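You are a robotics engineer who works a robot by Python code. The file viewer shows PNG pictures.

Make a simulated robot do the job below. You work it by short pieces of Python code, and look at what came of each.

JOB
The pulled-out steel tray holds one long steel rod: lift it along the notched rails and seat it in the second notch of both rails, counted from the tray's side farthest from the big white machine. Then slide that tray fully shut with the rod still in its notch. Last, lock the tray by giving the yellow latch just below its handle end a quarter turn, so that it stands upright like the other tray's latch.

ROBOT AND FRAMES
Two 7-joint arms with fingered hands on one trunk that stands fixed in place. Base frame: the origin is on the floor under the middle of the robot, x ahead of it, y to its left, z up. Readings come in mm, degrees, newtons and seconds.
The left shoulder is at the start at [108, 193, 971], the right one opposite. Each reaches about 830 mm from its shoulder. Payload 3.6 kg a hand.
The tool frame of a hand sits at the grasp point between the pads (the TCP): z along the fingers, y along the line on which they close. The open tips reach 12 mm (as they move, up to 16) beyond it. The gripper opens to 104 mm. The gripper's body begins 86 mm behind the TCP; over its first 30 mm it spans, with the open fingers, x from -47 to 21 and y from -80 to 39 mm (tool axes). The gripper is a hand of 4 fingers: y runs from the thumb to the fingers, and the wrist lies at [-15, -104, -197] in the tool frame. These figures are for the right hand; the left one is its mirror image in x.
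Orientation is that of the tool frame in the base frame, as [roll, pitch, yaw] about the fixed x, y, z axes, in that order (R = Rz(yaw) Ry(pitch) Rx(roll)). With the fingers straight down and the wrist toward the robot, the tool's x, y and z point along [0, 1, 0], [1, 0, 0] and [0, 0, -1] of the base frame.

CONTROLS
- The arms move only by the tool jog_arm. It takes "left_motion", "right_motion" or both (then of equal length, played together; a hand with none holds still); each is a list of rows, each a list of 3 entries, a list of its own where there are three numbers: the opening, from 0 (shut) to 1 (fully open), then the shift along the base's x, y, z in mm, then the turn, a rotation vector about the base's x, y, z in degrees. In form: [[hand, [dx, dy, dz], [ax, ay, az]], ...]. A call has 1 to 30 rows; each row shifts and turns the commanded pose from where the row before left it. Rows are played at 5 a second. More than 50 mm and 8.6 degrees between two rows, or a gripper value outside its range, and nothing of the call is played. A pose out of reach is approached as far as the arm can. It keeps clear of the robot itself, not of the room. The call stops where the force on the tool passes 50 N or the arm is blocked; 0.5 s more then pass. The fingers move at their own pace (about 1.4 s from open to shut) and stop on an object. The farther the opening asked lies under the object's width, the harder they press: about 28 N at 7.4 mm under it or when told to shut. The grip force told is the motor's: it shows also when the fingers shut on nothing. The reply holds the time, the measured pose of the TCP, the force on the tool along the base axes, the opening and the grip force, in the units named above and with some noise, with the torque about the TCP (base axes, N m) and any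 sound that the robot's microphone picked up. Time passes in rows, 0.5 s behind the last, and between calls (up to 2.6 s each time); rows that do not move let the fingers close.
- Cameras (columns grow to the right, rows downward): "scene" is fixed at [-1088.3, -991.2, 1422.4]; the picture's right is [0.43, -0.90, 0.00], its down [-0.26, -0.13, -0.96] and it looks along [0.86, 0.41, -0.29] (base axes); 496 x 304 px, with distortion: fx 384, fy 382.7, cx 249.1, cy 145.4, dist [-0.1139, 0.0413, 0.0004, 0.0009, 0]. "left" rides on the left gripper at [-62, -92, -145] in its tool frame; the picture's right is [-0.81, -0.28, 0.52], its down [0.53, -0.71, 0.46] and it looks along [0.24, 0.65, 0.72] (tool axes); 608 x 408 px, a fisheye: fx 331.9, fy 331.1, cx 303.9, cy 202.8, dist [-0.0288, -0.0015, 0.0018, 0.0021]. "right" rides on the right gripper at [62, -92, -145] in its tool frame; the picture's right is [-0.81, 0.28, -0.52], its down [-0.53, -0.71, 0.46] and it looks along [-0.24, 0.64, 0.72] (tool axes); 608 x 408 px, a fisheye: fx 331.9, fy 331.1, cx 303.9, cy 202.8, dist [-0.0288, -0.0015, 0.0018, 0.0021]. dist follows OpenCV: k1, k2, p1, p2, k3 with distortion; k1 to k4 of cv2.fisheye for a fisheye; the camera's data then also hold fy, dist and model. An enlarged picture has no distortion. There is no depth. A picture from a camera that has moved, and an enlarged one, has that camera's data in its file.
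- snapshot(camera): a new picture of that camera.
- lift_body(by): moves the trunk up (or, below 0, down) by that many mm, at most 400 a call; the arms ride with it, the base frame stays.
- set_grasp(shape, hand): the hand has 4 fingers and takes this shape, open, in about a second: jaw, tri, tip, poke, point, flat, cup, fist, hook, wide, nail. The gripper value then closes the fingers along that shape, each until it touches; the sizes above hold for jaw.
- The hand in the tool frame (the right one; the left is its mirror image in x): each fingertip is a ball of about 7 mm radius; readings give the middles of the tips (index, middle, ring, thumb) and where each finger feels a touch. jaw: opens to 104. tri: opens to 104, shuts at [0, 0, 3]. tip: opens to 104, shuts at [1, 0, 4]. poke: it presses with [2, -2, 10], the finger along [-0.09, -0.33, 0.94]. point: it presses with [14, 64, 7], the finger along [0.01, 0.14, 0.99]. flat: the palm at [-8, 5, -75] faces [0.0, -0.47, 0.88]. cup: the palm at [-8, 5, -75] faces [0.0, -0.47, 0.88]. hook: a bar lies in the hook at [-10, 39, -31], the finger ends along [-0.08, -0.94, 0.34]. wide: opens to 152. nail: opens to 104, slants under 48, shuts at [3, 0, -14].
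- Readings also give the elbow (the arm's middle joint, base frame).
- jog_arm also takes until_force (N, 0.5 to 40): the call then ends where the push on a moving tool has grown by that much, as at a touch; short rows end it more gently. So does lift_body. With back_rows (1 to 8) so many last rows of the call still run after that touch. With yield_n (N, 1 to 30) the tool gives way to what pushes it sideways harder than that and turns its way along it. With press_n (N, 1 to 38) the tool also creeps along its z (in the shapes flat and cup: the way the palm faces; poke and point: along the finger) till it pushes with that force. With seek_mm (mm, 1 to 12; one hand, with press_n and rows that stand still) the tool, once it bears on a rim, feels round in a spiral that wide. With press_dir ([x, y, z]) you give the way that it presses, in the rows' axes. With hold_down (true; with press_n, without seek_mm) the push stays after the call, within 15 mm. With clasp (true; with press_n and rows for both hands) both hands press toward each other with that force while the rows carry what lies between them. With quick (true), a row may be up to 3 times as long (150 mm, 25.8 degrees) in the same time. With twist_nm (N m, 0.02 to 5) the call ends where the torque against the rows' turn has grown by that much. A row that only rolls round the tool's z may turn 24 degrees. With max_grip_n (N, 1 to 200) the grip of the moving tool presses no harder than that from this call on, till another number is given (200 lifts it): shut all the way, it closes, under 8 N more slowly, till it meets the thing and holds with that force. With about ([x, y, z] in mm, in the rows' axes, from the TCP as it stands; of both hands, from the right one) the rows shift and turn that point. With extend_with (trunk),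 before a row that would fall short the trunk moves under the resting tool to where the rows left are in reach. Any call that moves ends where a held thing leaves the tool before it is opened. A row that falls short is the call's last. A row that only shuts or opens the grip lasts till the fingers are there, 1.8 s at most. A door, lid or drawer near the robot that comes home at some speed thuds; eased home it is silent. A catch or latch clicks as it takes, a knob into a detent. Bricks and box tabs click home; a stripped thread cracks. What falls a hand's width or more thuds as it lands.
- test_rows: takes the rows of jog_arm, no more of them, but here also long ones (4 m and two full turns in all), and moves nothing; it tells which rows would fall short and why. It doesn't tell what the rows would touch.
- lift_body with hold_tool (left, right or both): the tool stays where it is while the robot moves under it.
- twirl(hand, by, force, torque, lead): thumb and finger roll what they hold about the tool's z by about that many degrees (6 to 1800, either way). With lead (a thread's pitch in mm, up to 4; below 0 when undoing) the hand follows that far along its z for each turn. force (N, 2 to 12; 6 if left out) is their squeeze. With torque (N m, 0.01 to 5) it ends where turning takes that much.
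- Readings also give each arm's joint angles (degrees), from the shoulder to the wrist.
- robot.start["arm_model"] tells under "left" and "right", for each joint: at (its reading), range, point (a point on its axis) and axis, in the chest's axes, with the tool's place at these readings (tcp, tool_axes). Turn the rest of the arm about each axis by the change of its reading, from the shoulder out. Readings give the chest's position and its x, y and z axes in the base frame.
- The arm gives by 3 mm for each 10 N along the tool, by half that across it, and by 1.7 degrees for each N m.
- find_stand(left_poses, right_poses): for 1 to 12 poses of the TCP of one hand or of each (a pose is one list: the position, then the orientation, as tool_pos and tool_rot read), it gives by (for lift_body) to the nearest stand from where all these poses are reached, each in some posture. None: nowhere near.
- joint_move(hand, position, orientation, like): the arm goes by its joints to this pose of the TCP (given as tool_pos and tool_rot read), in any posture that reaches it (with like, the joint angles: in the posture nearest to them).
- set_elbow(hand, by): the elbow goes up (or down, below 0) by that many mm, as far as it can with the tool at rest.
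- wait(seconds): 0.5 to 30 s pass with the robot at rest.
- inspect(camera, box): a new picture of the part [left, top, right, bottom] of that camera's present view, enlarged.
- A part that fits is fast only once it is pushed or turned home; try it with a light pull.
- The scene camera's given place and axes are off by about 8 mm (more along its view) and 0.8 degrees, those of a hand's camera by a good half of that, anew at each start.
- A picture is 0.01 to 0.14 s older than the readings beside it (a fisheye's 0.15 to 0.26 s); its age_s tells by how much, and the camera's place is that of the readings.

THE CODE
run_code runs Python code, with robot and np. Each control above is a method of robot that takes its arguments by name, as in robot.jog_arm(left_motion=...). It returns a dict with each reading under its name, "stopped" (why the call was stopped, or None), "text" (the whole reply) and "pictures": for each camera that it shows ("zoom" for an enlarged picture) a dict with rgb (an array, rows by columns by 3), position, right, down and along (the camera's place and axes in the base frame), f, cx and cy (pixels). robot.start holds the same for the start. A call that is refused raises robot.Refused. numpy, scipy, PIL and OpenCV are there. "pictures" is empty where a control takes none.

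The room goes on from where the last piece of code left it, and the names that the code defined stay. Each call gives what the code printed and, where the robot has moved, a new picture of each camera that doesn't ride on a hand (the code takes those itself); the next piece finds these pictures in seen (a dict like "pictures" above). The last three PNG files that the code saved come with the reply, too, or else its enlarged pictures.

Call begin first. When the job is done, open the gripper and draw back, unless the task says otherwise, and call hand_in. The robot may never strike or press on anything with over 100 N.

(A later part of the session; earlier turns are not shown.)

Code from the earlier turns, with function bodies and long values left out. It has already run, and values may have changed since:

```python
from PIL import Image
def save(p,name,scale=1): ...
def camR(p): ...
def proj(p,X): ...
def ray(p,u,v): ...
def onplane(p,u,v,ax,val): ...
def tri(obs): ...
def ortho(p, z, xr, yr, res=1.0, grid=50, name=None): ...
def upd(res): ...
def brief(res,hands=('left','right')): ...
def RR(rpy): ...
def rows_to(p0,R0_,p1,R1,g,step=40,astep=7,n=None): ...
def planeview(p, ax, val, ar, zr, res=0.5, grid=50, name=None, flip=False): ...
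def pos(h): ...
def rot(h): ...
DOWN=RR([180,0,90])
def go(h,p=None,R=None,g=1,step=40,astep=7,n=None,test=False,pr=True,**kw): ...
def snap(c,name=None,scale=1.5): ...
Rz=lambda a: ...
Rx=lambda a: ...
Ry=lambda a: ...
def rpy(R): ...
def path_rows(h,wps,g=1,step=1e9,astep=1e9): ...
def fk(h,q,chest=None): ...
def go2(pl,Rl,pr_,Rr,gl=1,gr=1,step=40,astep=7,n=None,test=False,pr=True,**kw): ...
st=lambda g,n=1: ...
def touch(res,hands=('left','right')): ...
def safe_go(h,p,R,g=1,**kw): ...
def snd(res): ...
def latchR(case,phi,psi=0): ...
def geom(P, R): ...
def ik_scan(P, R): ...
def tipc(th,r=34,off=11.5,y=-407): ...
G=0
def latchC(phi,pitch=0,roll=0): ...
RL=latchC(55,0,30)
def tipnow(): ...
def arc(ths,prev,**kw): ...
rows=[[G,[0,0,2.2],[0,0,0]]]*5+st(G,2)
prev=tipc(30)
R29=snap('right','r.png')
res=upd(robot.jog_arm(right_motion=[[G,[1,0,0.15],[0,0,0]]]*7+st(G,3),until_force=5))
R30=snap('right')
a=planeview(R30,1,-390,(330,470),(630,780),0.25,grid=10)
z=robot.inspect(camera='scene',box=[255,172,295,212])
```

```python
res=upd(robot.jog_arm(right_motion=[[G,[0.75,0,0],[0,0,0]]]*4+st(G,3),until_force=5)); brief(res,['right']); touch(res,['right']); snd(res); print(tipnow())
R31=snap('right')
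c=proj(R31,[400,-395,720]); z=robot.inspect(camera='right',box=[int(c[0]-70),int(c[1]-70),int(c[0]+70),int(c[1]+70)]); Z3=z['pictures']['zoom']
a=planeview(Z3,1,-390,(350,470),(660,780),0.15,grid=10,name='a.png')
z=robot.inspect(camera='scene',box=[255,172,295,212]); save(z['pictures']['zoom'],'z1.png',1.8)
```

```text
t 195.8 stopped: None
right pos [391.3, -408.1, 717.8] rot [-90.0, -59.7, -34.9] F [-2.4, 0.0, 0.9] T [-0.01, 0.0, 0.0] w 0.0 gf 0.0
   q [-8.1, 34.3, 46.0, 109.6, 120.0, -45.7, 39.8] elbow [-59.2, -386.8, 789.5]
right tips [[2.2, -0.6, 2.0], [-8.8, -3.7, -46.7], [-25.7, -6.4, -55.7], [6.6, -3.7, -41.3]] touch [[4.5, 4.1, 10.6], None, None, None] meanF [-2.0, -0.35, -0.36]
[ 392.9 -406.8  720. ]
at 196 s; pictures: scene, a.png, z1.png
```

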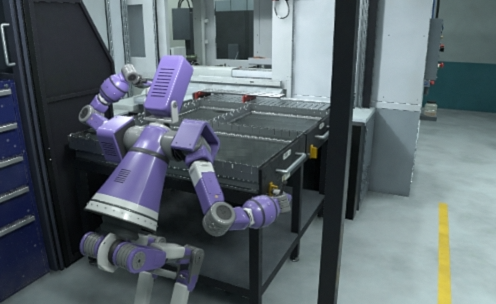

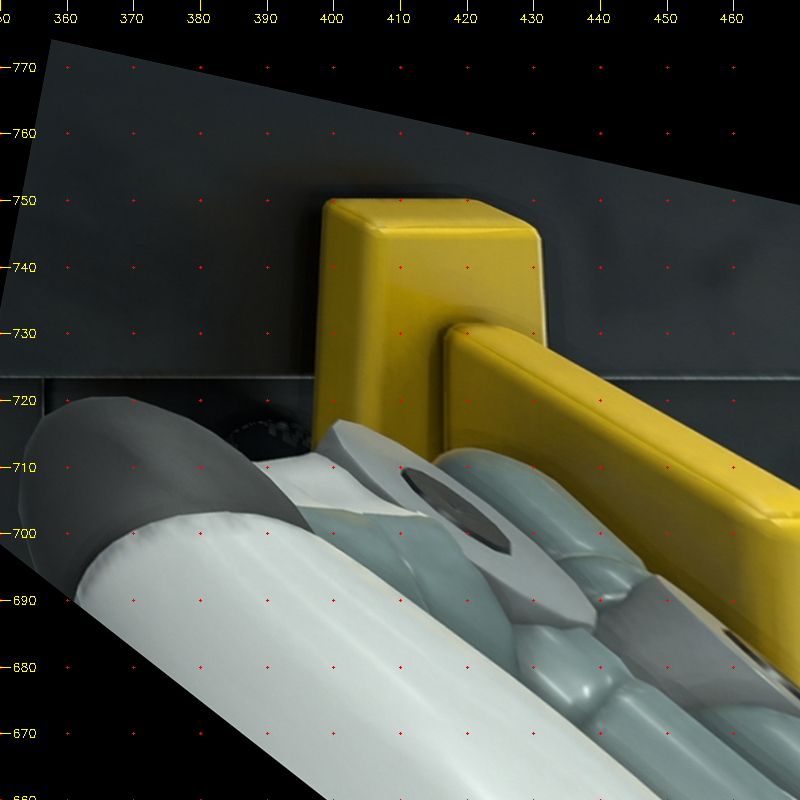

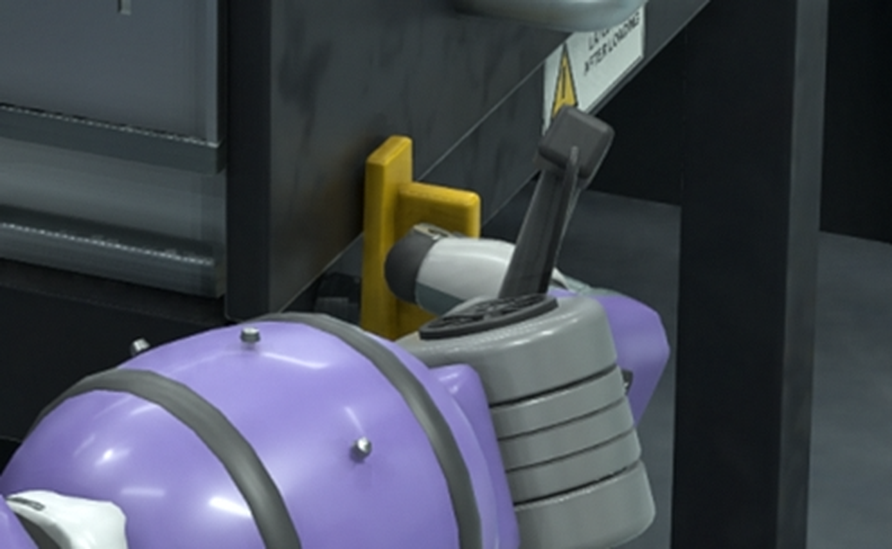

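```python
rows=[[G,[-3,-1,0],[0,0,0]]]*3+[[G,[-4,-12,0],[0,0,0]]]*7
res=upd(robot.jog_arm(right_motion=rows,until_force=6)); brief(res,['right']); snd(res)
safe_go('right',[400,-530,690],RL,g=G,step=15)
upd(robot.wait(seconds=0.8))
R32=snap('right','r.png')
c=proj(R32,[403,-400,710]); z=robot.inspect(camera='right',box=[int(c[0]-70),int(c[1]-70),int(c[0]+70),int(c[1]+70)]); Z4=z['pictures']['zoom']
a=planeview(Z4,1,-390,(340,480),(630,780),0.2,grid=10,name='a.png')
z=robot.inspect(camera='scene',box=[255,135,335,215]); save(z['pictures']['zoom'],'z1.png',2)
```

```text
t 200.3 stopped: None
right pos [353.4, -494.9, 718.4] rot [-90.0, -59.7, -34.9] F [0.4, 0.6, -0.4] T [-0.02, 0.03, -0.02] w 0.0 gf 0.1
   q [-5.7, 37.3, 54.3, 91.2, 127.4, -61.9, 31.1] elbow [-47.0, -400.4, 793.2]
t 201.7 stopped: None
right pos [400.9, -530.3, 690.7] rot [-90.3, -60.1, -35.0] F [0.4, -1.3, -0.3] T [-0.02, -0.02, 0.02] w 0.0 gf 0.1
   q [6.7, 44.8, 44.6, 74.6, 128.1, -63.1, 25.1] elbow [13.1, -426.6, 782.9]
Traceback (most recent call last):
  File "code51", line 7, in <module>
    c=proj(R32,[403,-400,710]); z=robot.inspect(camera='right',box=[int(c[0]-70),int(c[1]-70),int(c[0]+70),int(c[1]+70)]); Z4=z['pictures']['zoom']
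                                  ~~~~~~~~~~~~~^^^^^^^^^^^^^^^^^^^^^^^^^^^^^^^^^^^^^^^^^^^^^^^^^^^^^^^^^^^^^^^^^^^^^^^^^^
Refused: 466 is not a number from 0 to 408
at 203 s; pictures: scene, r.png
```

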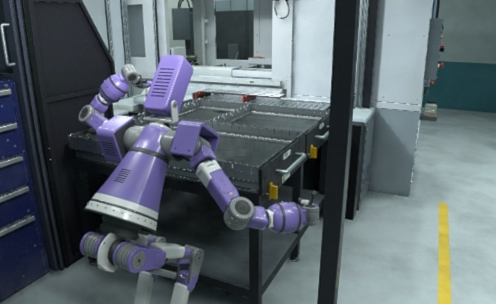

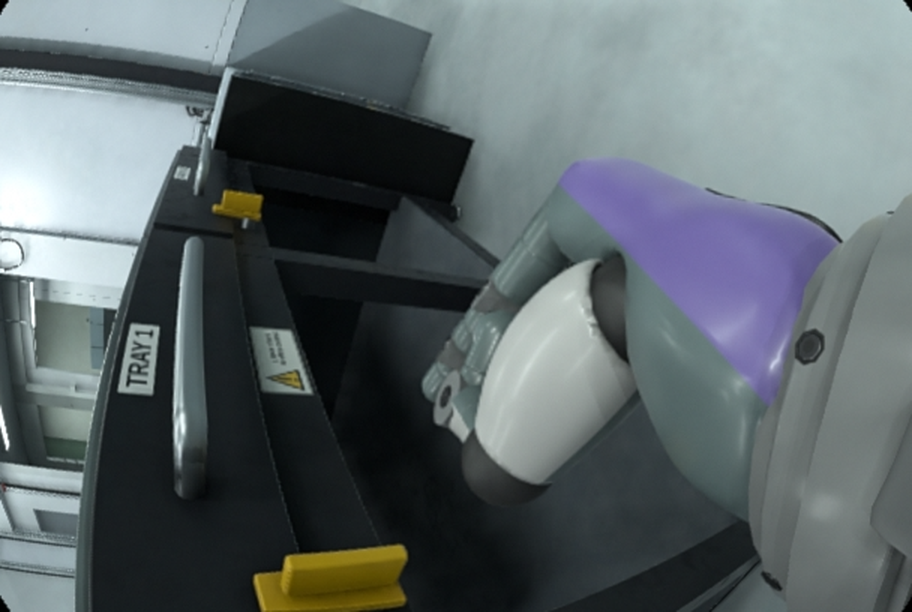

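```python
safe_go('right',[345,-520,700],RL,g=G,step=15)
upd(robot.wait(seconds=0.8))
R32=snap('right','r.png')
c=proj(R32,[403,-400,710]); print(c); z=robot.inspect(camera='right',box=[int(c[0]-70),int(min(c[1],338)-70),int(c[0]+70),int(min(c[1],338)+70)]); Z4=z['pictures']['zoom']
a=planeview(Z4,1,-390,(350,490),(630,780),0.2,grid=10,name='a.png')
z=robot.inspect(camera='scene',box=[255,135,335,215]); save(z['pictures']['zoom'],'z1.png',2)
```

```text
t 204.0 stopped: None
right pos [344.3, -520.4, 699.3] rot [-89.9, -59.7, -35.0] F [-0.1, 0.8, -0.5] T [0.0, -0.02, 0.01] w 0.0 gf 0.0
   q [-2.5, 39.2, 53.0, 81.5, 128.8, -66.5, 25.6] elbow [-32.2, -405.6, 791.0]
[217.5 334.7]
at 205 s; pictures: scene, r.png, a.png, z1.png
```

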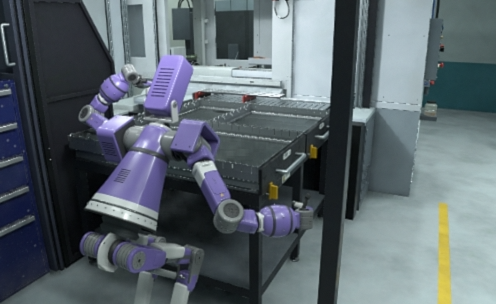

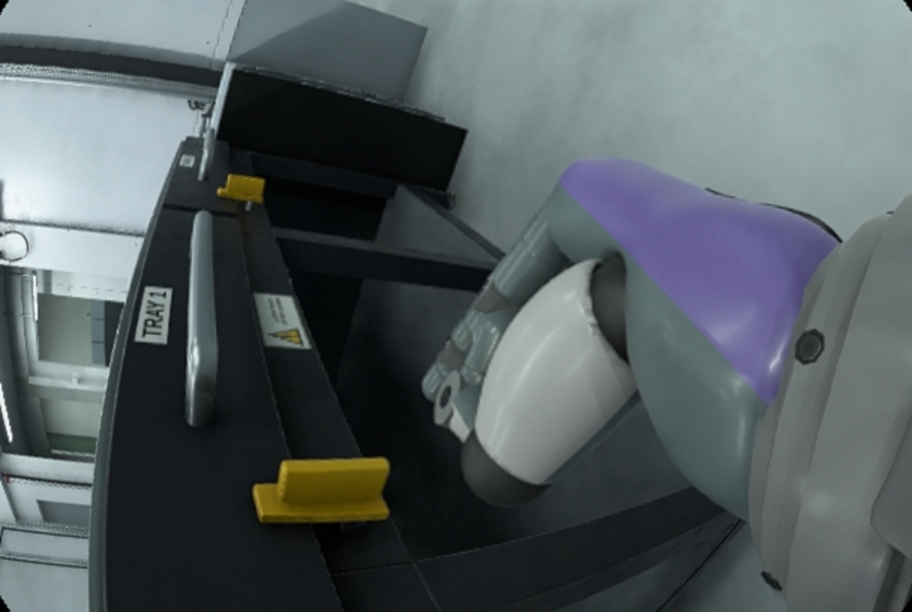

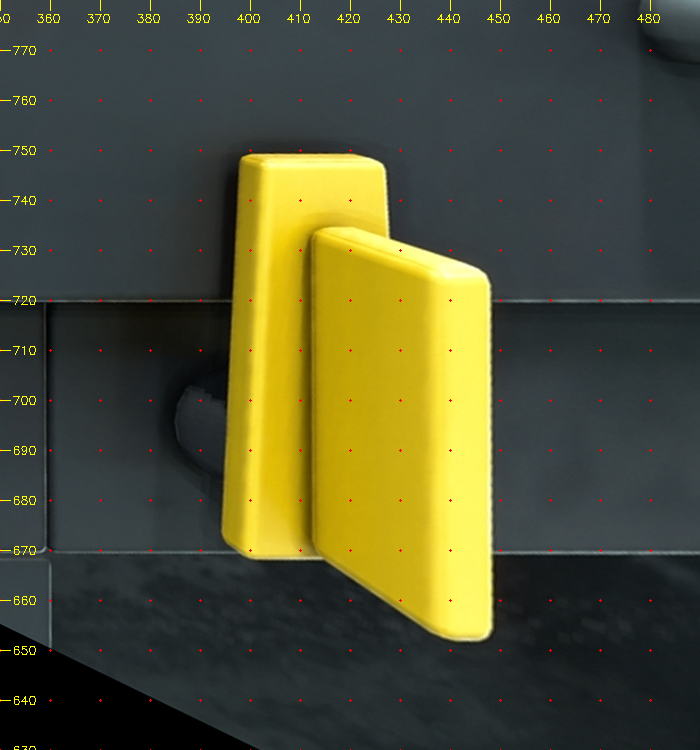

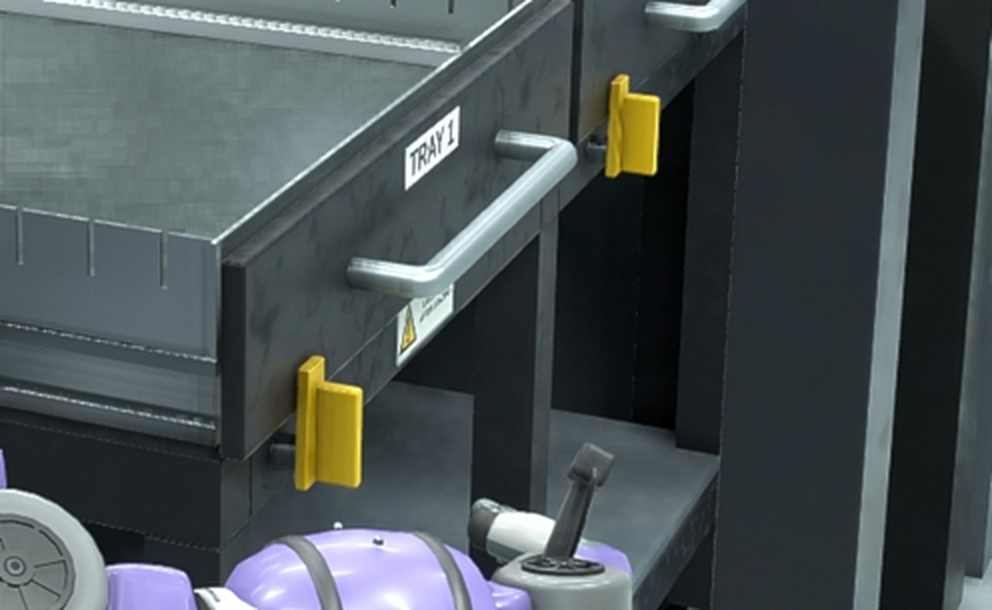

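```python
safe_go('right',[370,-560,715],RL,g=G,step=15)
r1=safe_go('right',[440,-590,830],Rz(10)*Ry(-10)*DOWN,g=G,step=20,astep=5.5)
upd(robot.set_grasp(shape='jaw',hand='right'))
safe_go('right',[420,-520,980],Ry(-5)*DOWN,g=1)
safe_go('left',[420,450,1000],Rz(-25)*Ry(-5)*DOWN)
upd(robot.wait(seconds=0.8)); L15=snap('left','l.png')
safe_go('left',[470,620,970],Rz(10)*Ry(-5)*DOWN)
upd(robot.wait(seconds=0.8)); L16=snap('left','l2.png')
Image.fromarray(np.vstack([planeview(L15,1,286,(300,700),(780,920),0.4),planeview(L16,1,760,(300,700),(780,920),0.4)])).save('a.png')
```

```text
t 206.0 stopped: None
right pos [373.2, -558.8, 713.6] rot [-90.3, -59.9, -34.6] F [0.6, 0.0, -0.6] T [-0.01, 0.0, 0.0] w 0.0 gf 0.0
   q [3.7, 46.9, 50.9, 70.3, 129.7, -69.8, 24.8] elbow [7.6, -435.3, 799.1]
t 210.7 stopped: None
right pos [438.9, -593.6, 831.1] rot [170.0, -0.1, 100.4] F [-0.2, 0.4, -0.2] T [-0.02, 0.01, 0.01] w 0.0 gf 0.0
   q [2.8, 71.2, 64.0, 84.6, 96.9, -73.5, -33.0] elbow [75.6, -495.8, 903.6]
t 213.2 stopped: None
right pos [418.6, -517.8, 979.7] rot [175.0, 0.1, 90.1] F [0.3, -0.9, 0.4] T [0.0, 0.02, 0.01] w 96.8 gf 0.1
   q [7.4, 81.8, 80.0, 98.4, 88.6, -95.9, 0.2] elbow [102.6, -506.6, 952.1]
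t 215.0 stopped: None
left pos [418.8, 451.0, 1001.3] rot [174.7, 0.3, 65.0] F [0.5, -1.1, 0.0] T [-0.03, -0.04, 0.02] w 101.9 gf 0.0
   q [133.3, 94.5, -50.3, 96.9, 109.8, -92.7, -14.5] elbow [106.4, 503.4, 985.0]
t 218.1 stopped: None
left pos [472.6, 620.3, 968.4] rot [174.7, 0.1, 100.3] F [0.3, 0.8, 0.7] T [0.0, -0.01, -0.02] w 101.9 gf 0.1
   q [126.8, 88.5, -48.5, 72.6, 83.1, -85.0, -8.3] elbow [136.5, 503.5, 987.4]
at 219 s; pictures: scene, l.png, l2.png, a.png
```

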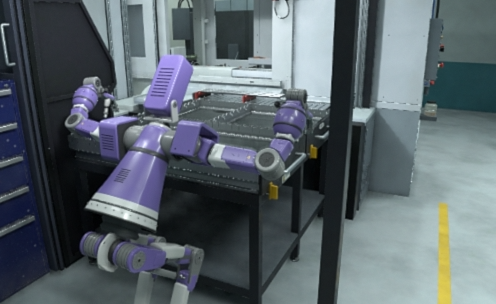

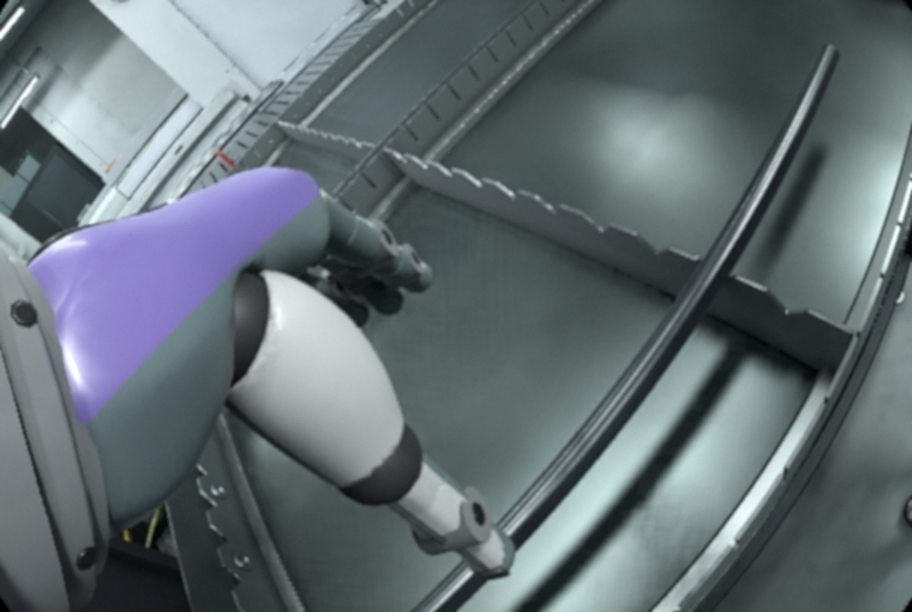

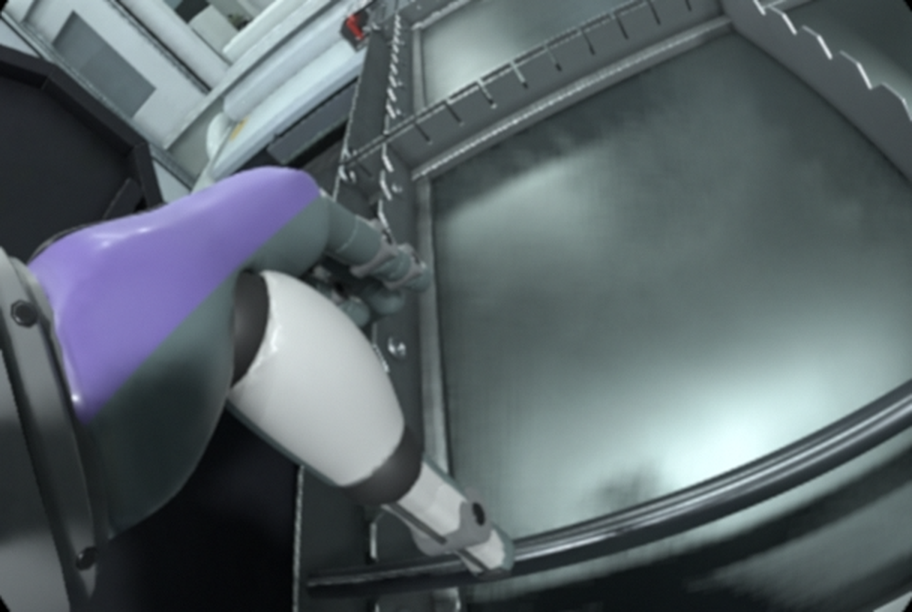

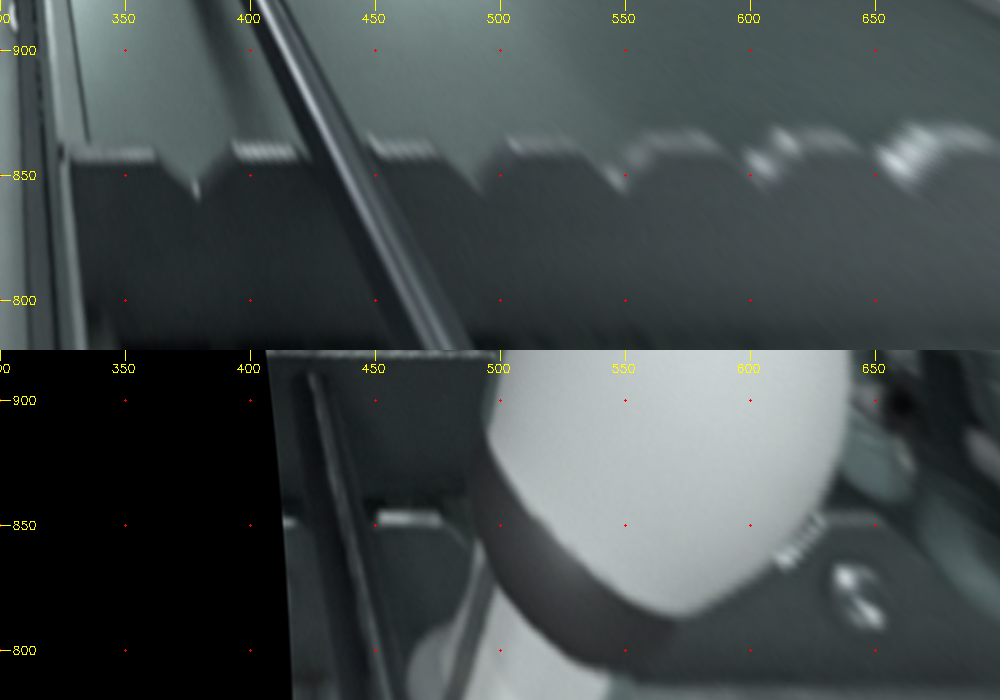

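```python
safe_go('left',[450,380,1050],Ry(-10)*DOWN)
res=upd(robot.wait(seconds=1.5)); brief(res); snd(res)
z=robot.inspect(camera='scene',box=[200,80,360,220]); save(z['pictures']['zoom'],'z1.png',2)
```

```text
t 223.2 stopped: None
left pos [448.7, 380.1, 1051.4] rot [170.0, -0.4, 90.0] F [-0.3, 0.4, 0.3] T [-0.02, -0.01, 0.0] w 101.9 gf 0.0
   q [132.0, 81.8, -36.9, 112.3, 87.9, -100.6, 27.3] elbow [169.5, 499.2, 1001.5]
t 224.8 stopped: None
left pos [449.5, 380.1, 1052.8] rot [170.0, -0.3, 89.9] F [0.0, 0.1, -0.5] T [-0.02, 0.02, -0.01] w 101.9 gf 0.0
   q [131.9, 81.9, -36.9, 112.1, 88.0, -100.5, 27.1] elbow [168.0, 499.3, 996.7]
right pos [420.3, -519.6, 980.4] rot [175.0, 0.1, 90.2] F [-0.3, 0.8, -0.3] T [0.01, -0.02, -0.01] w 96.8 gf 0.0
   q [7.1, 81.5, 79.6, 98.6, 88.6, -95.5, 0.0] elbow [103.1, -504.0, 957.0]
at 225 s; pictures: scene, z1.png
```

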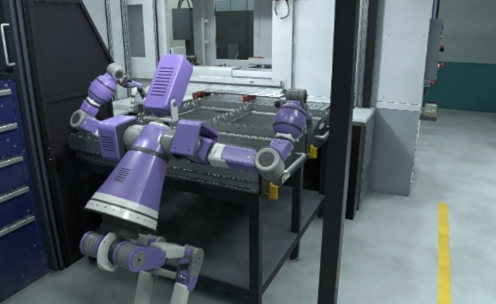

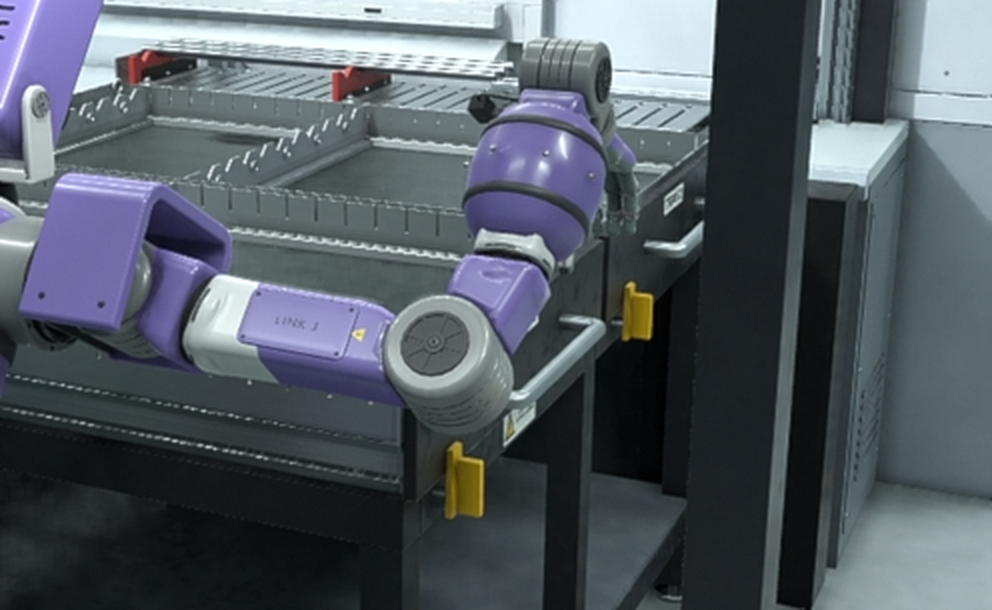

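Request:
hand_in()

```text
Handed in.
```

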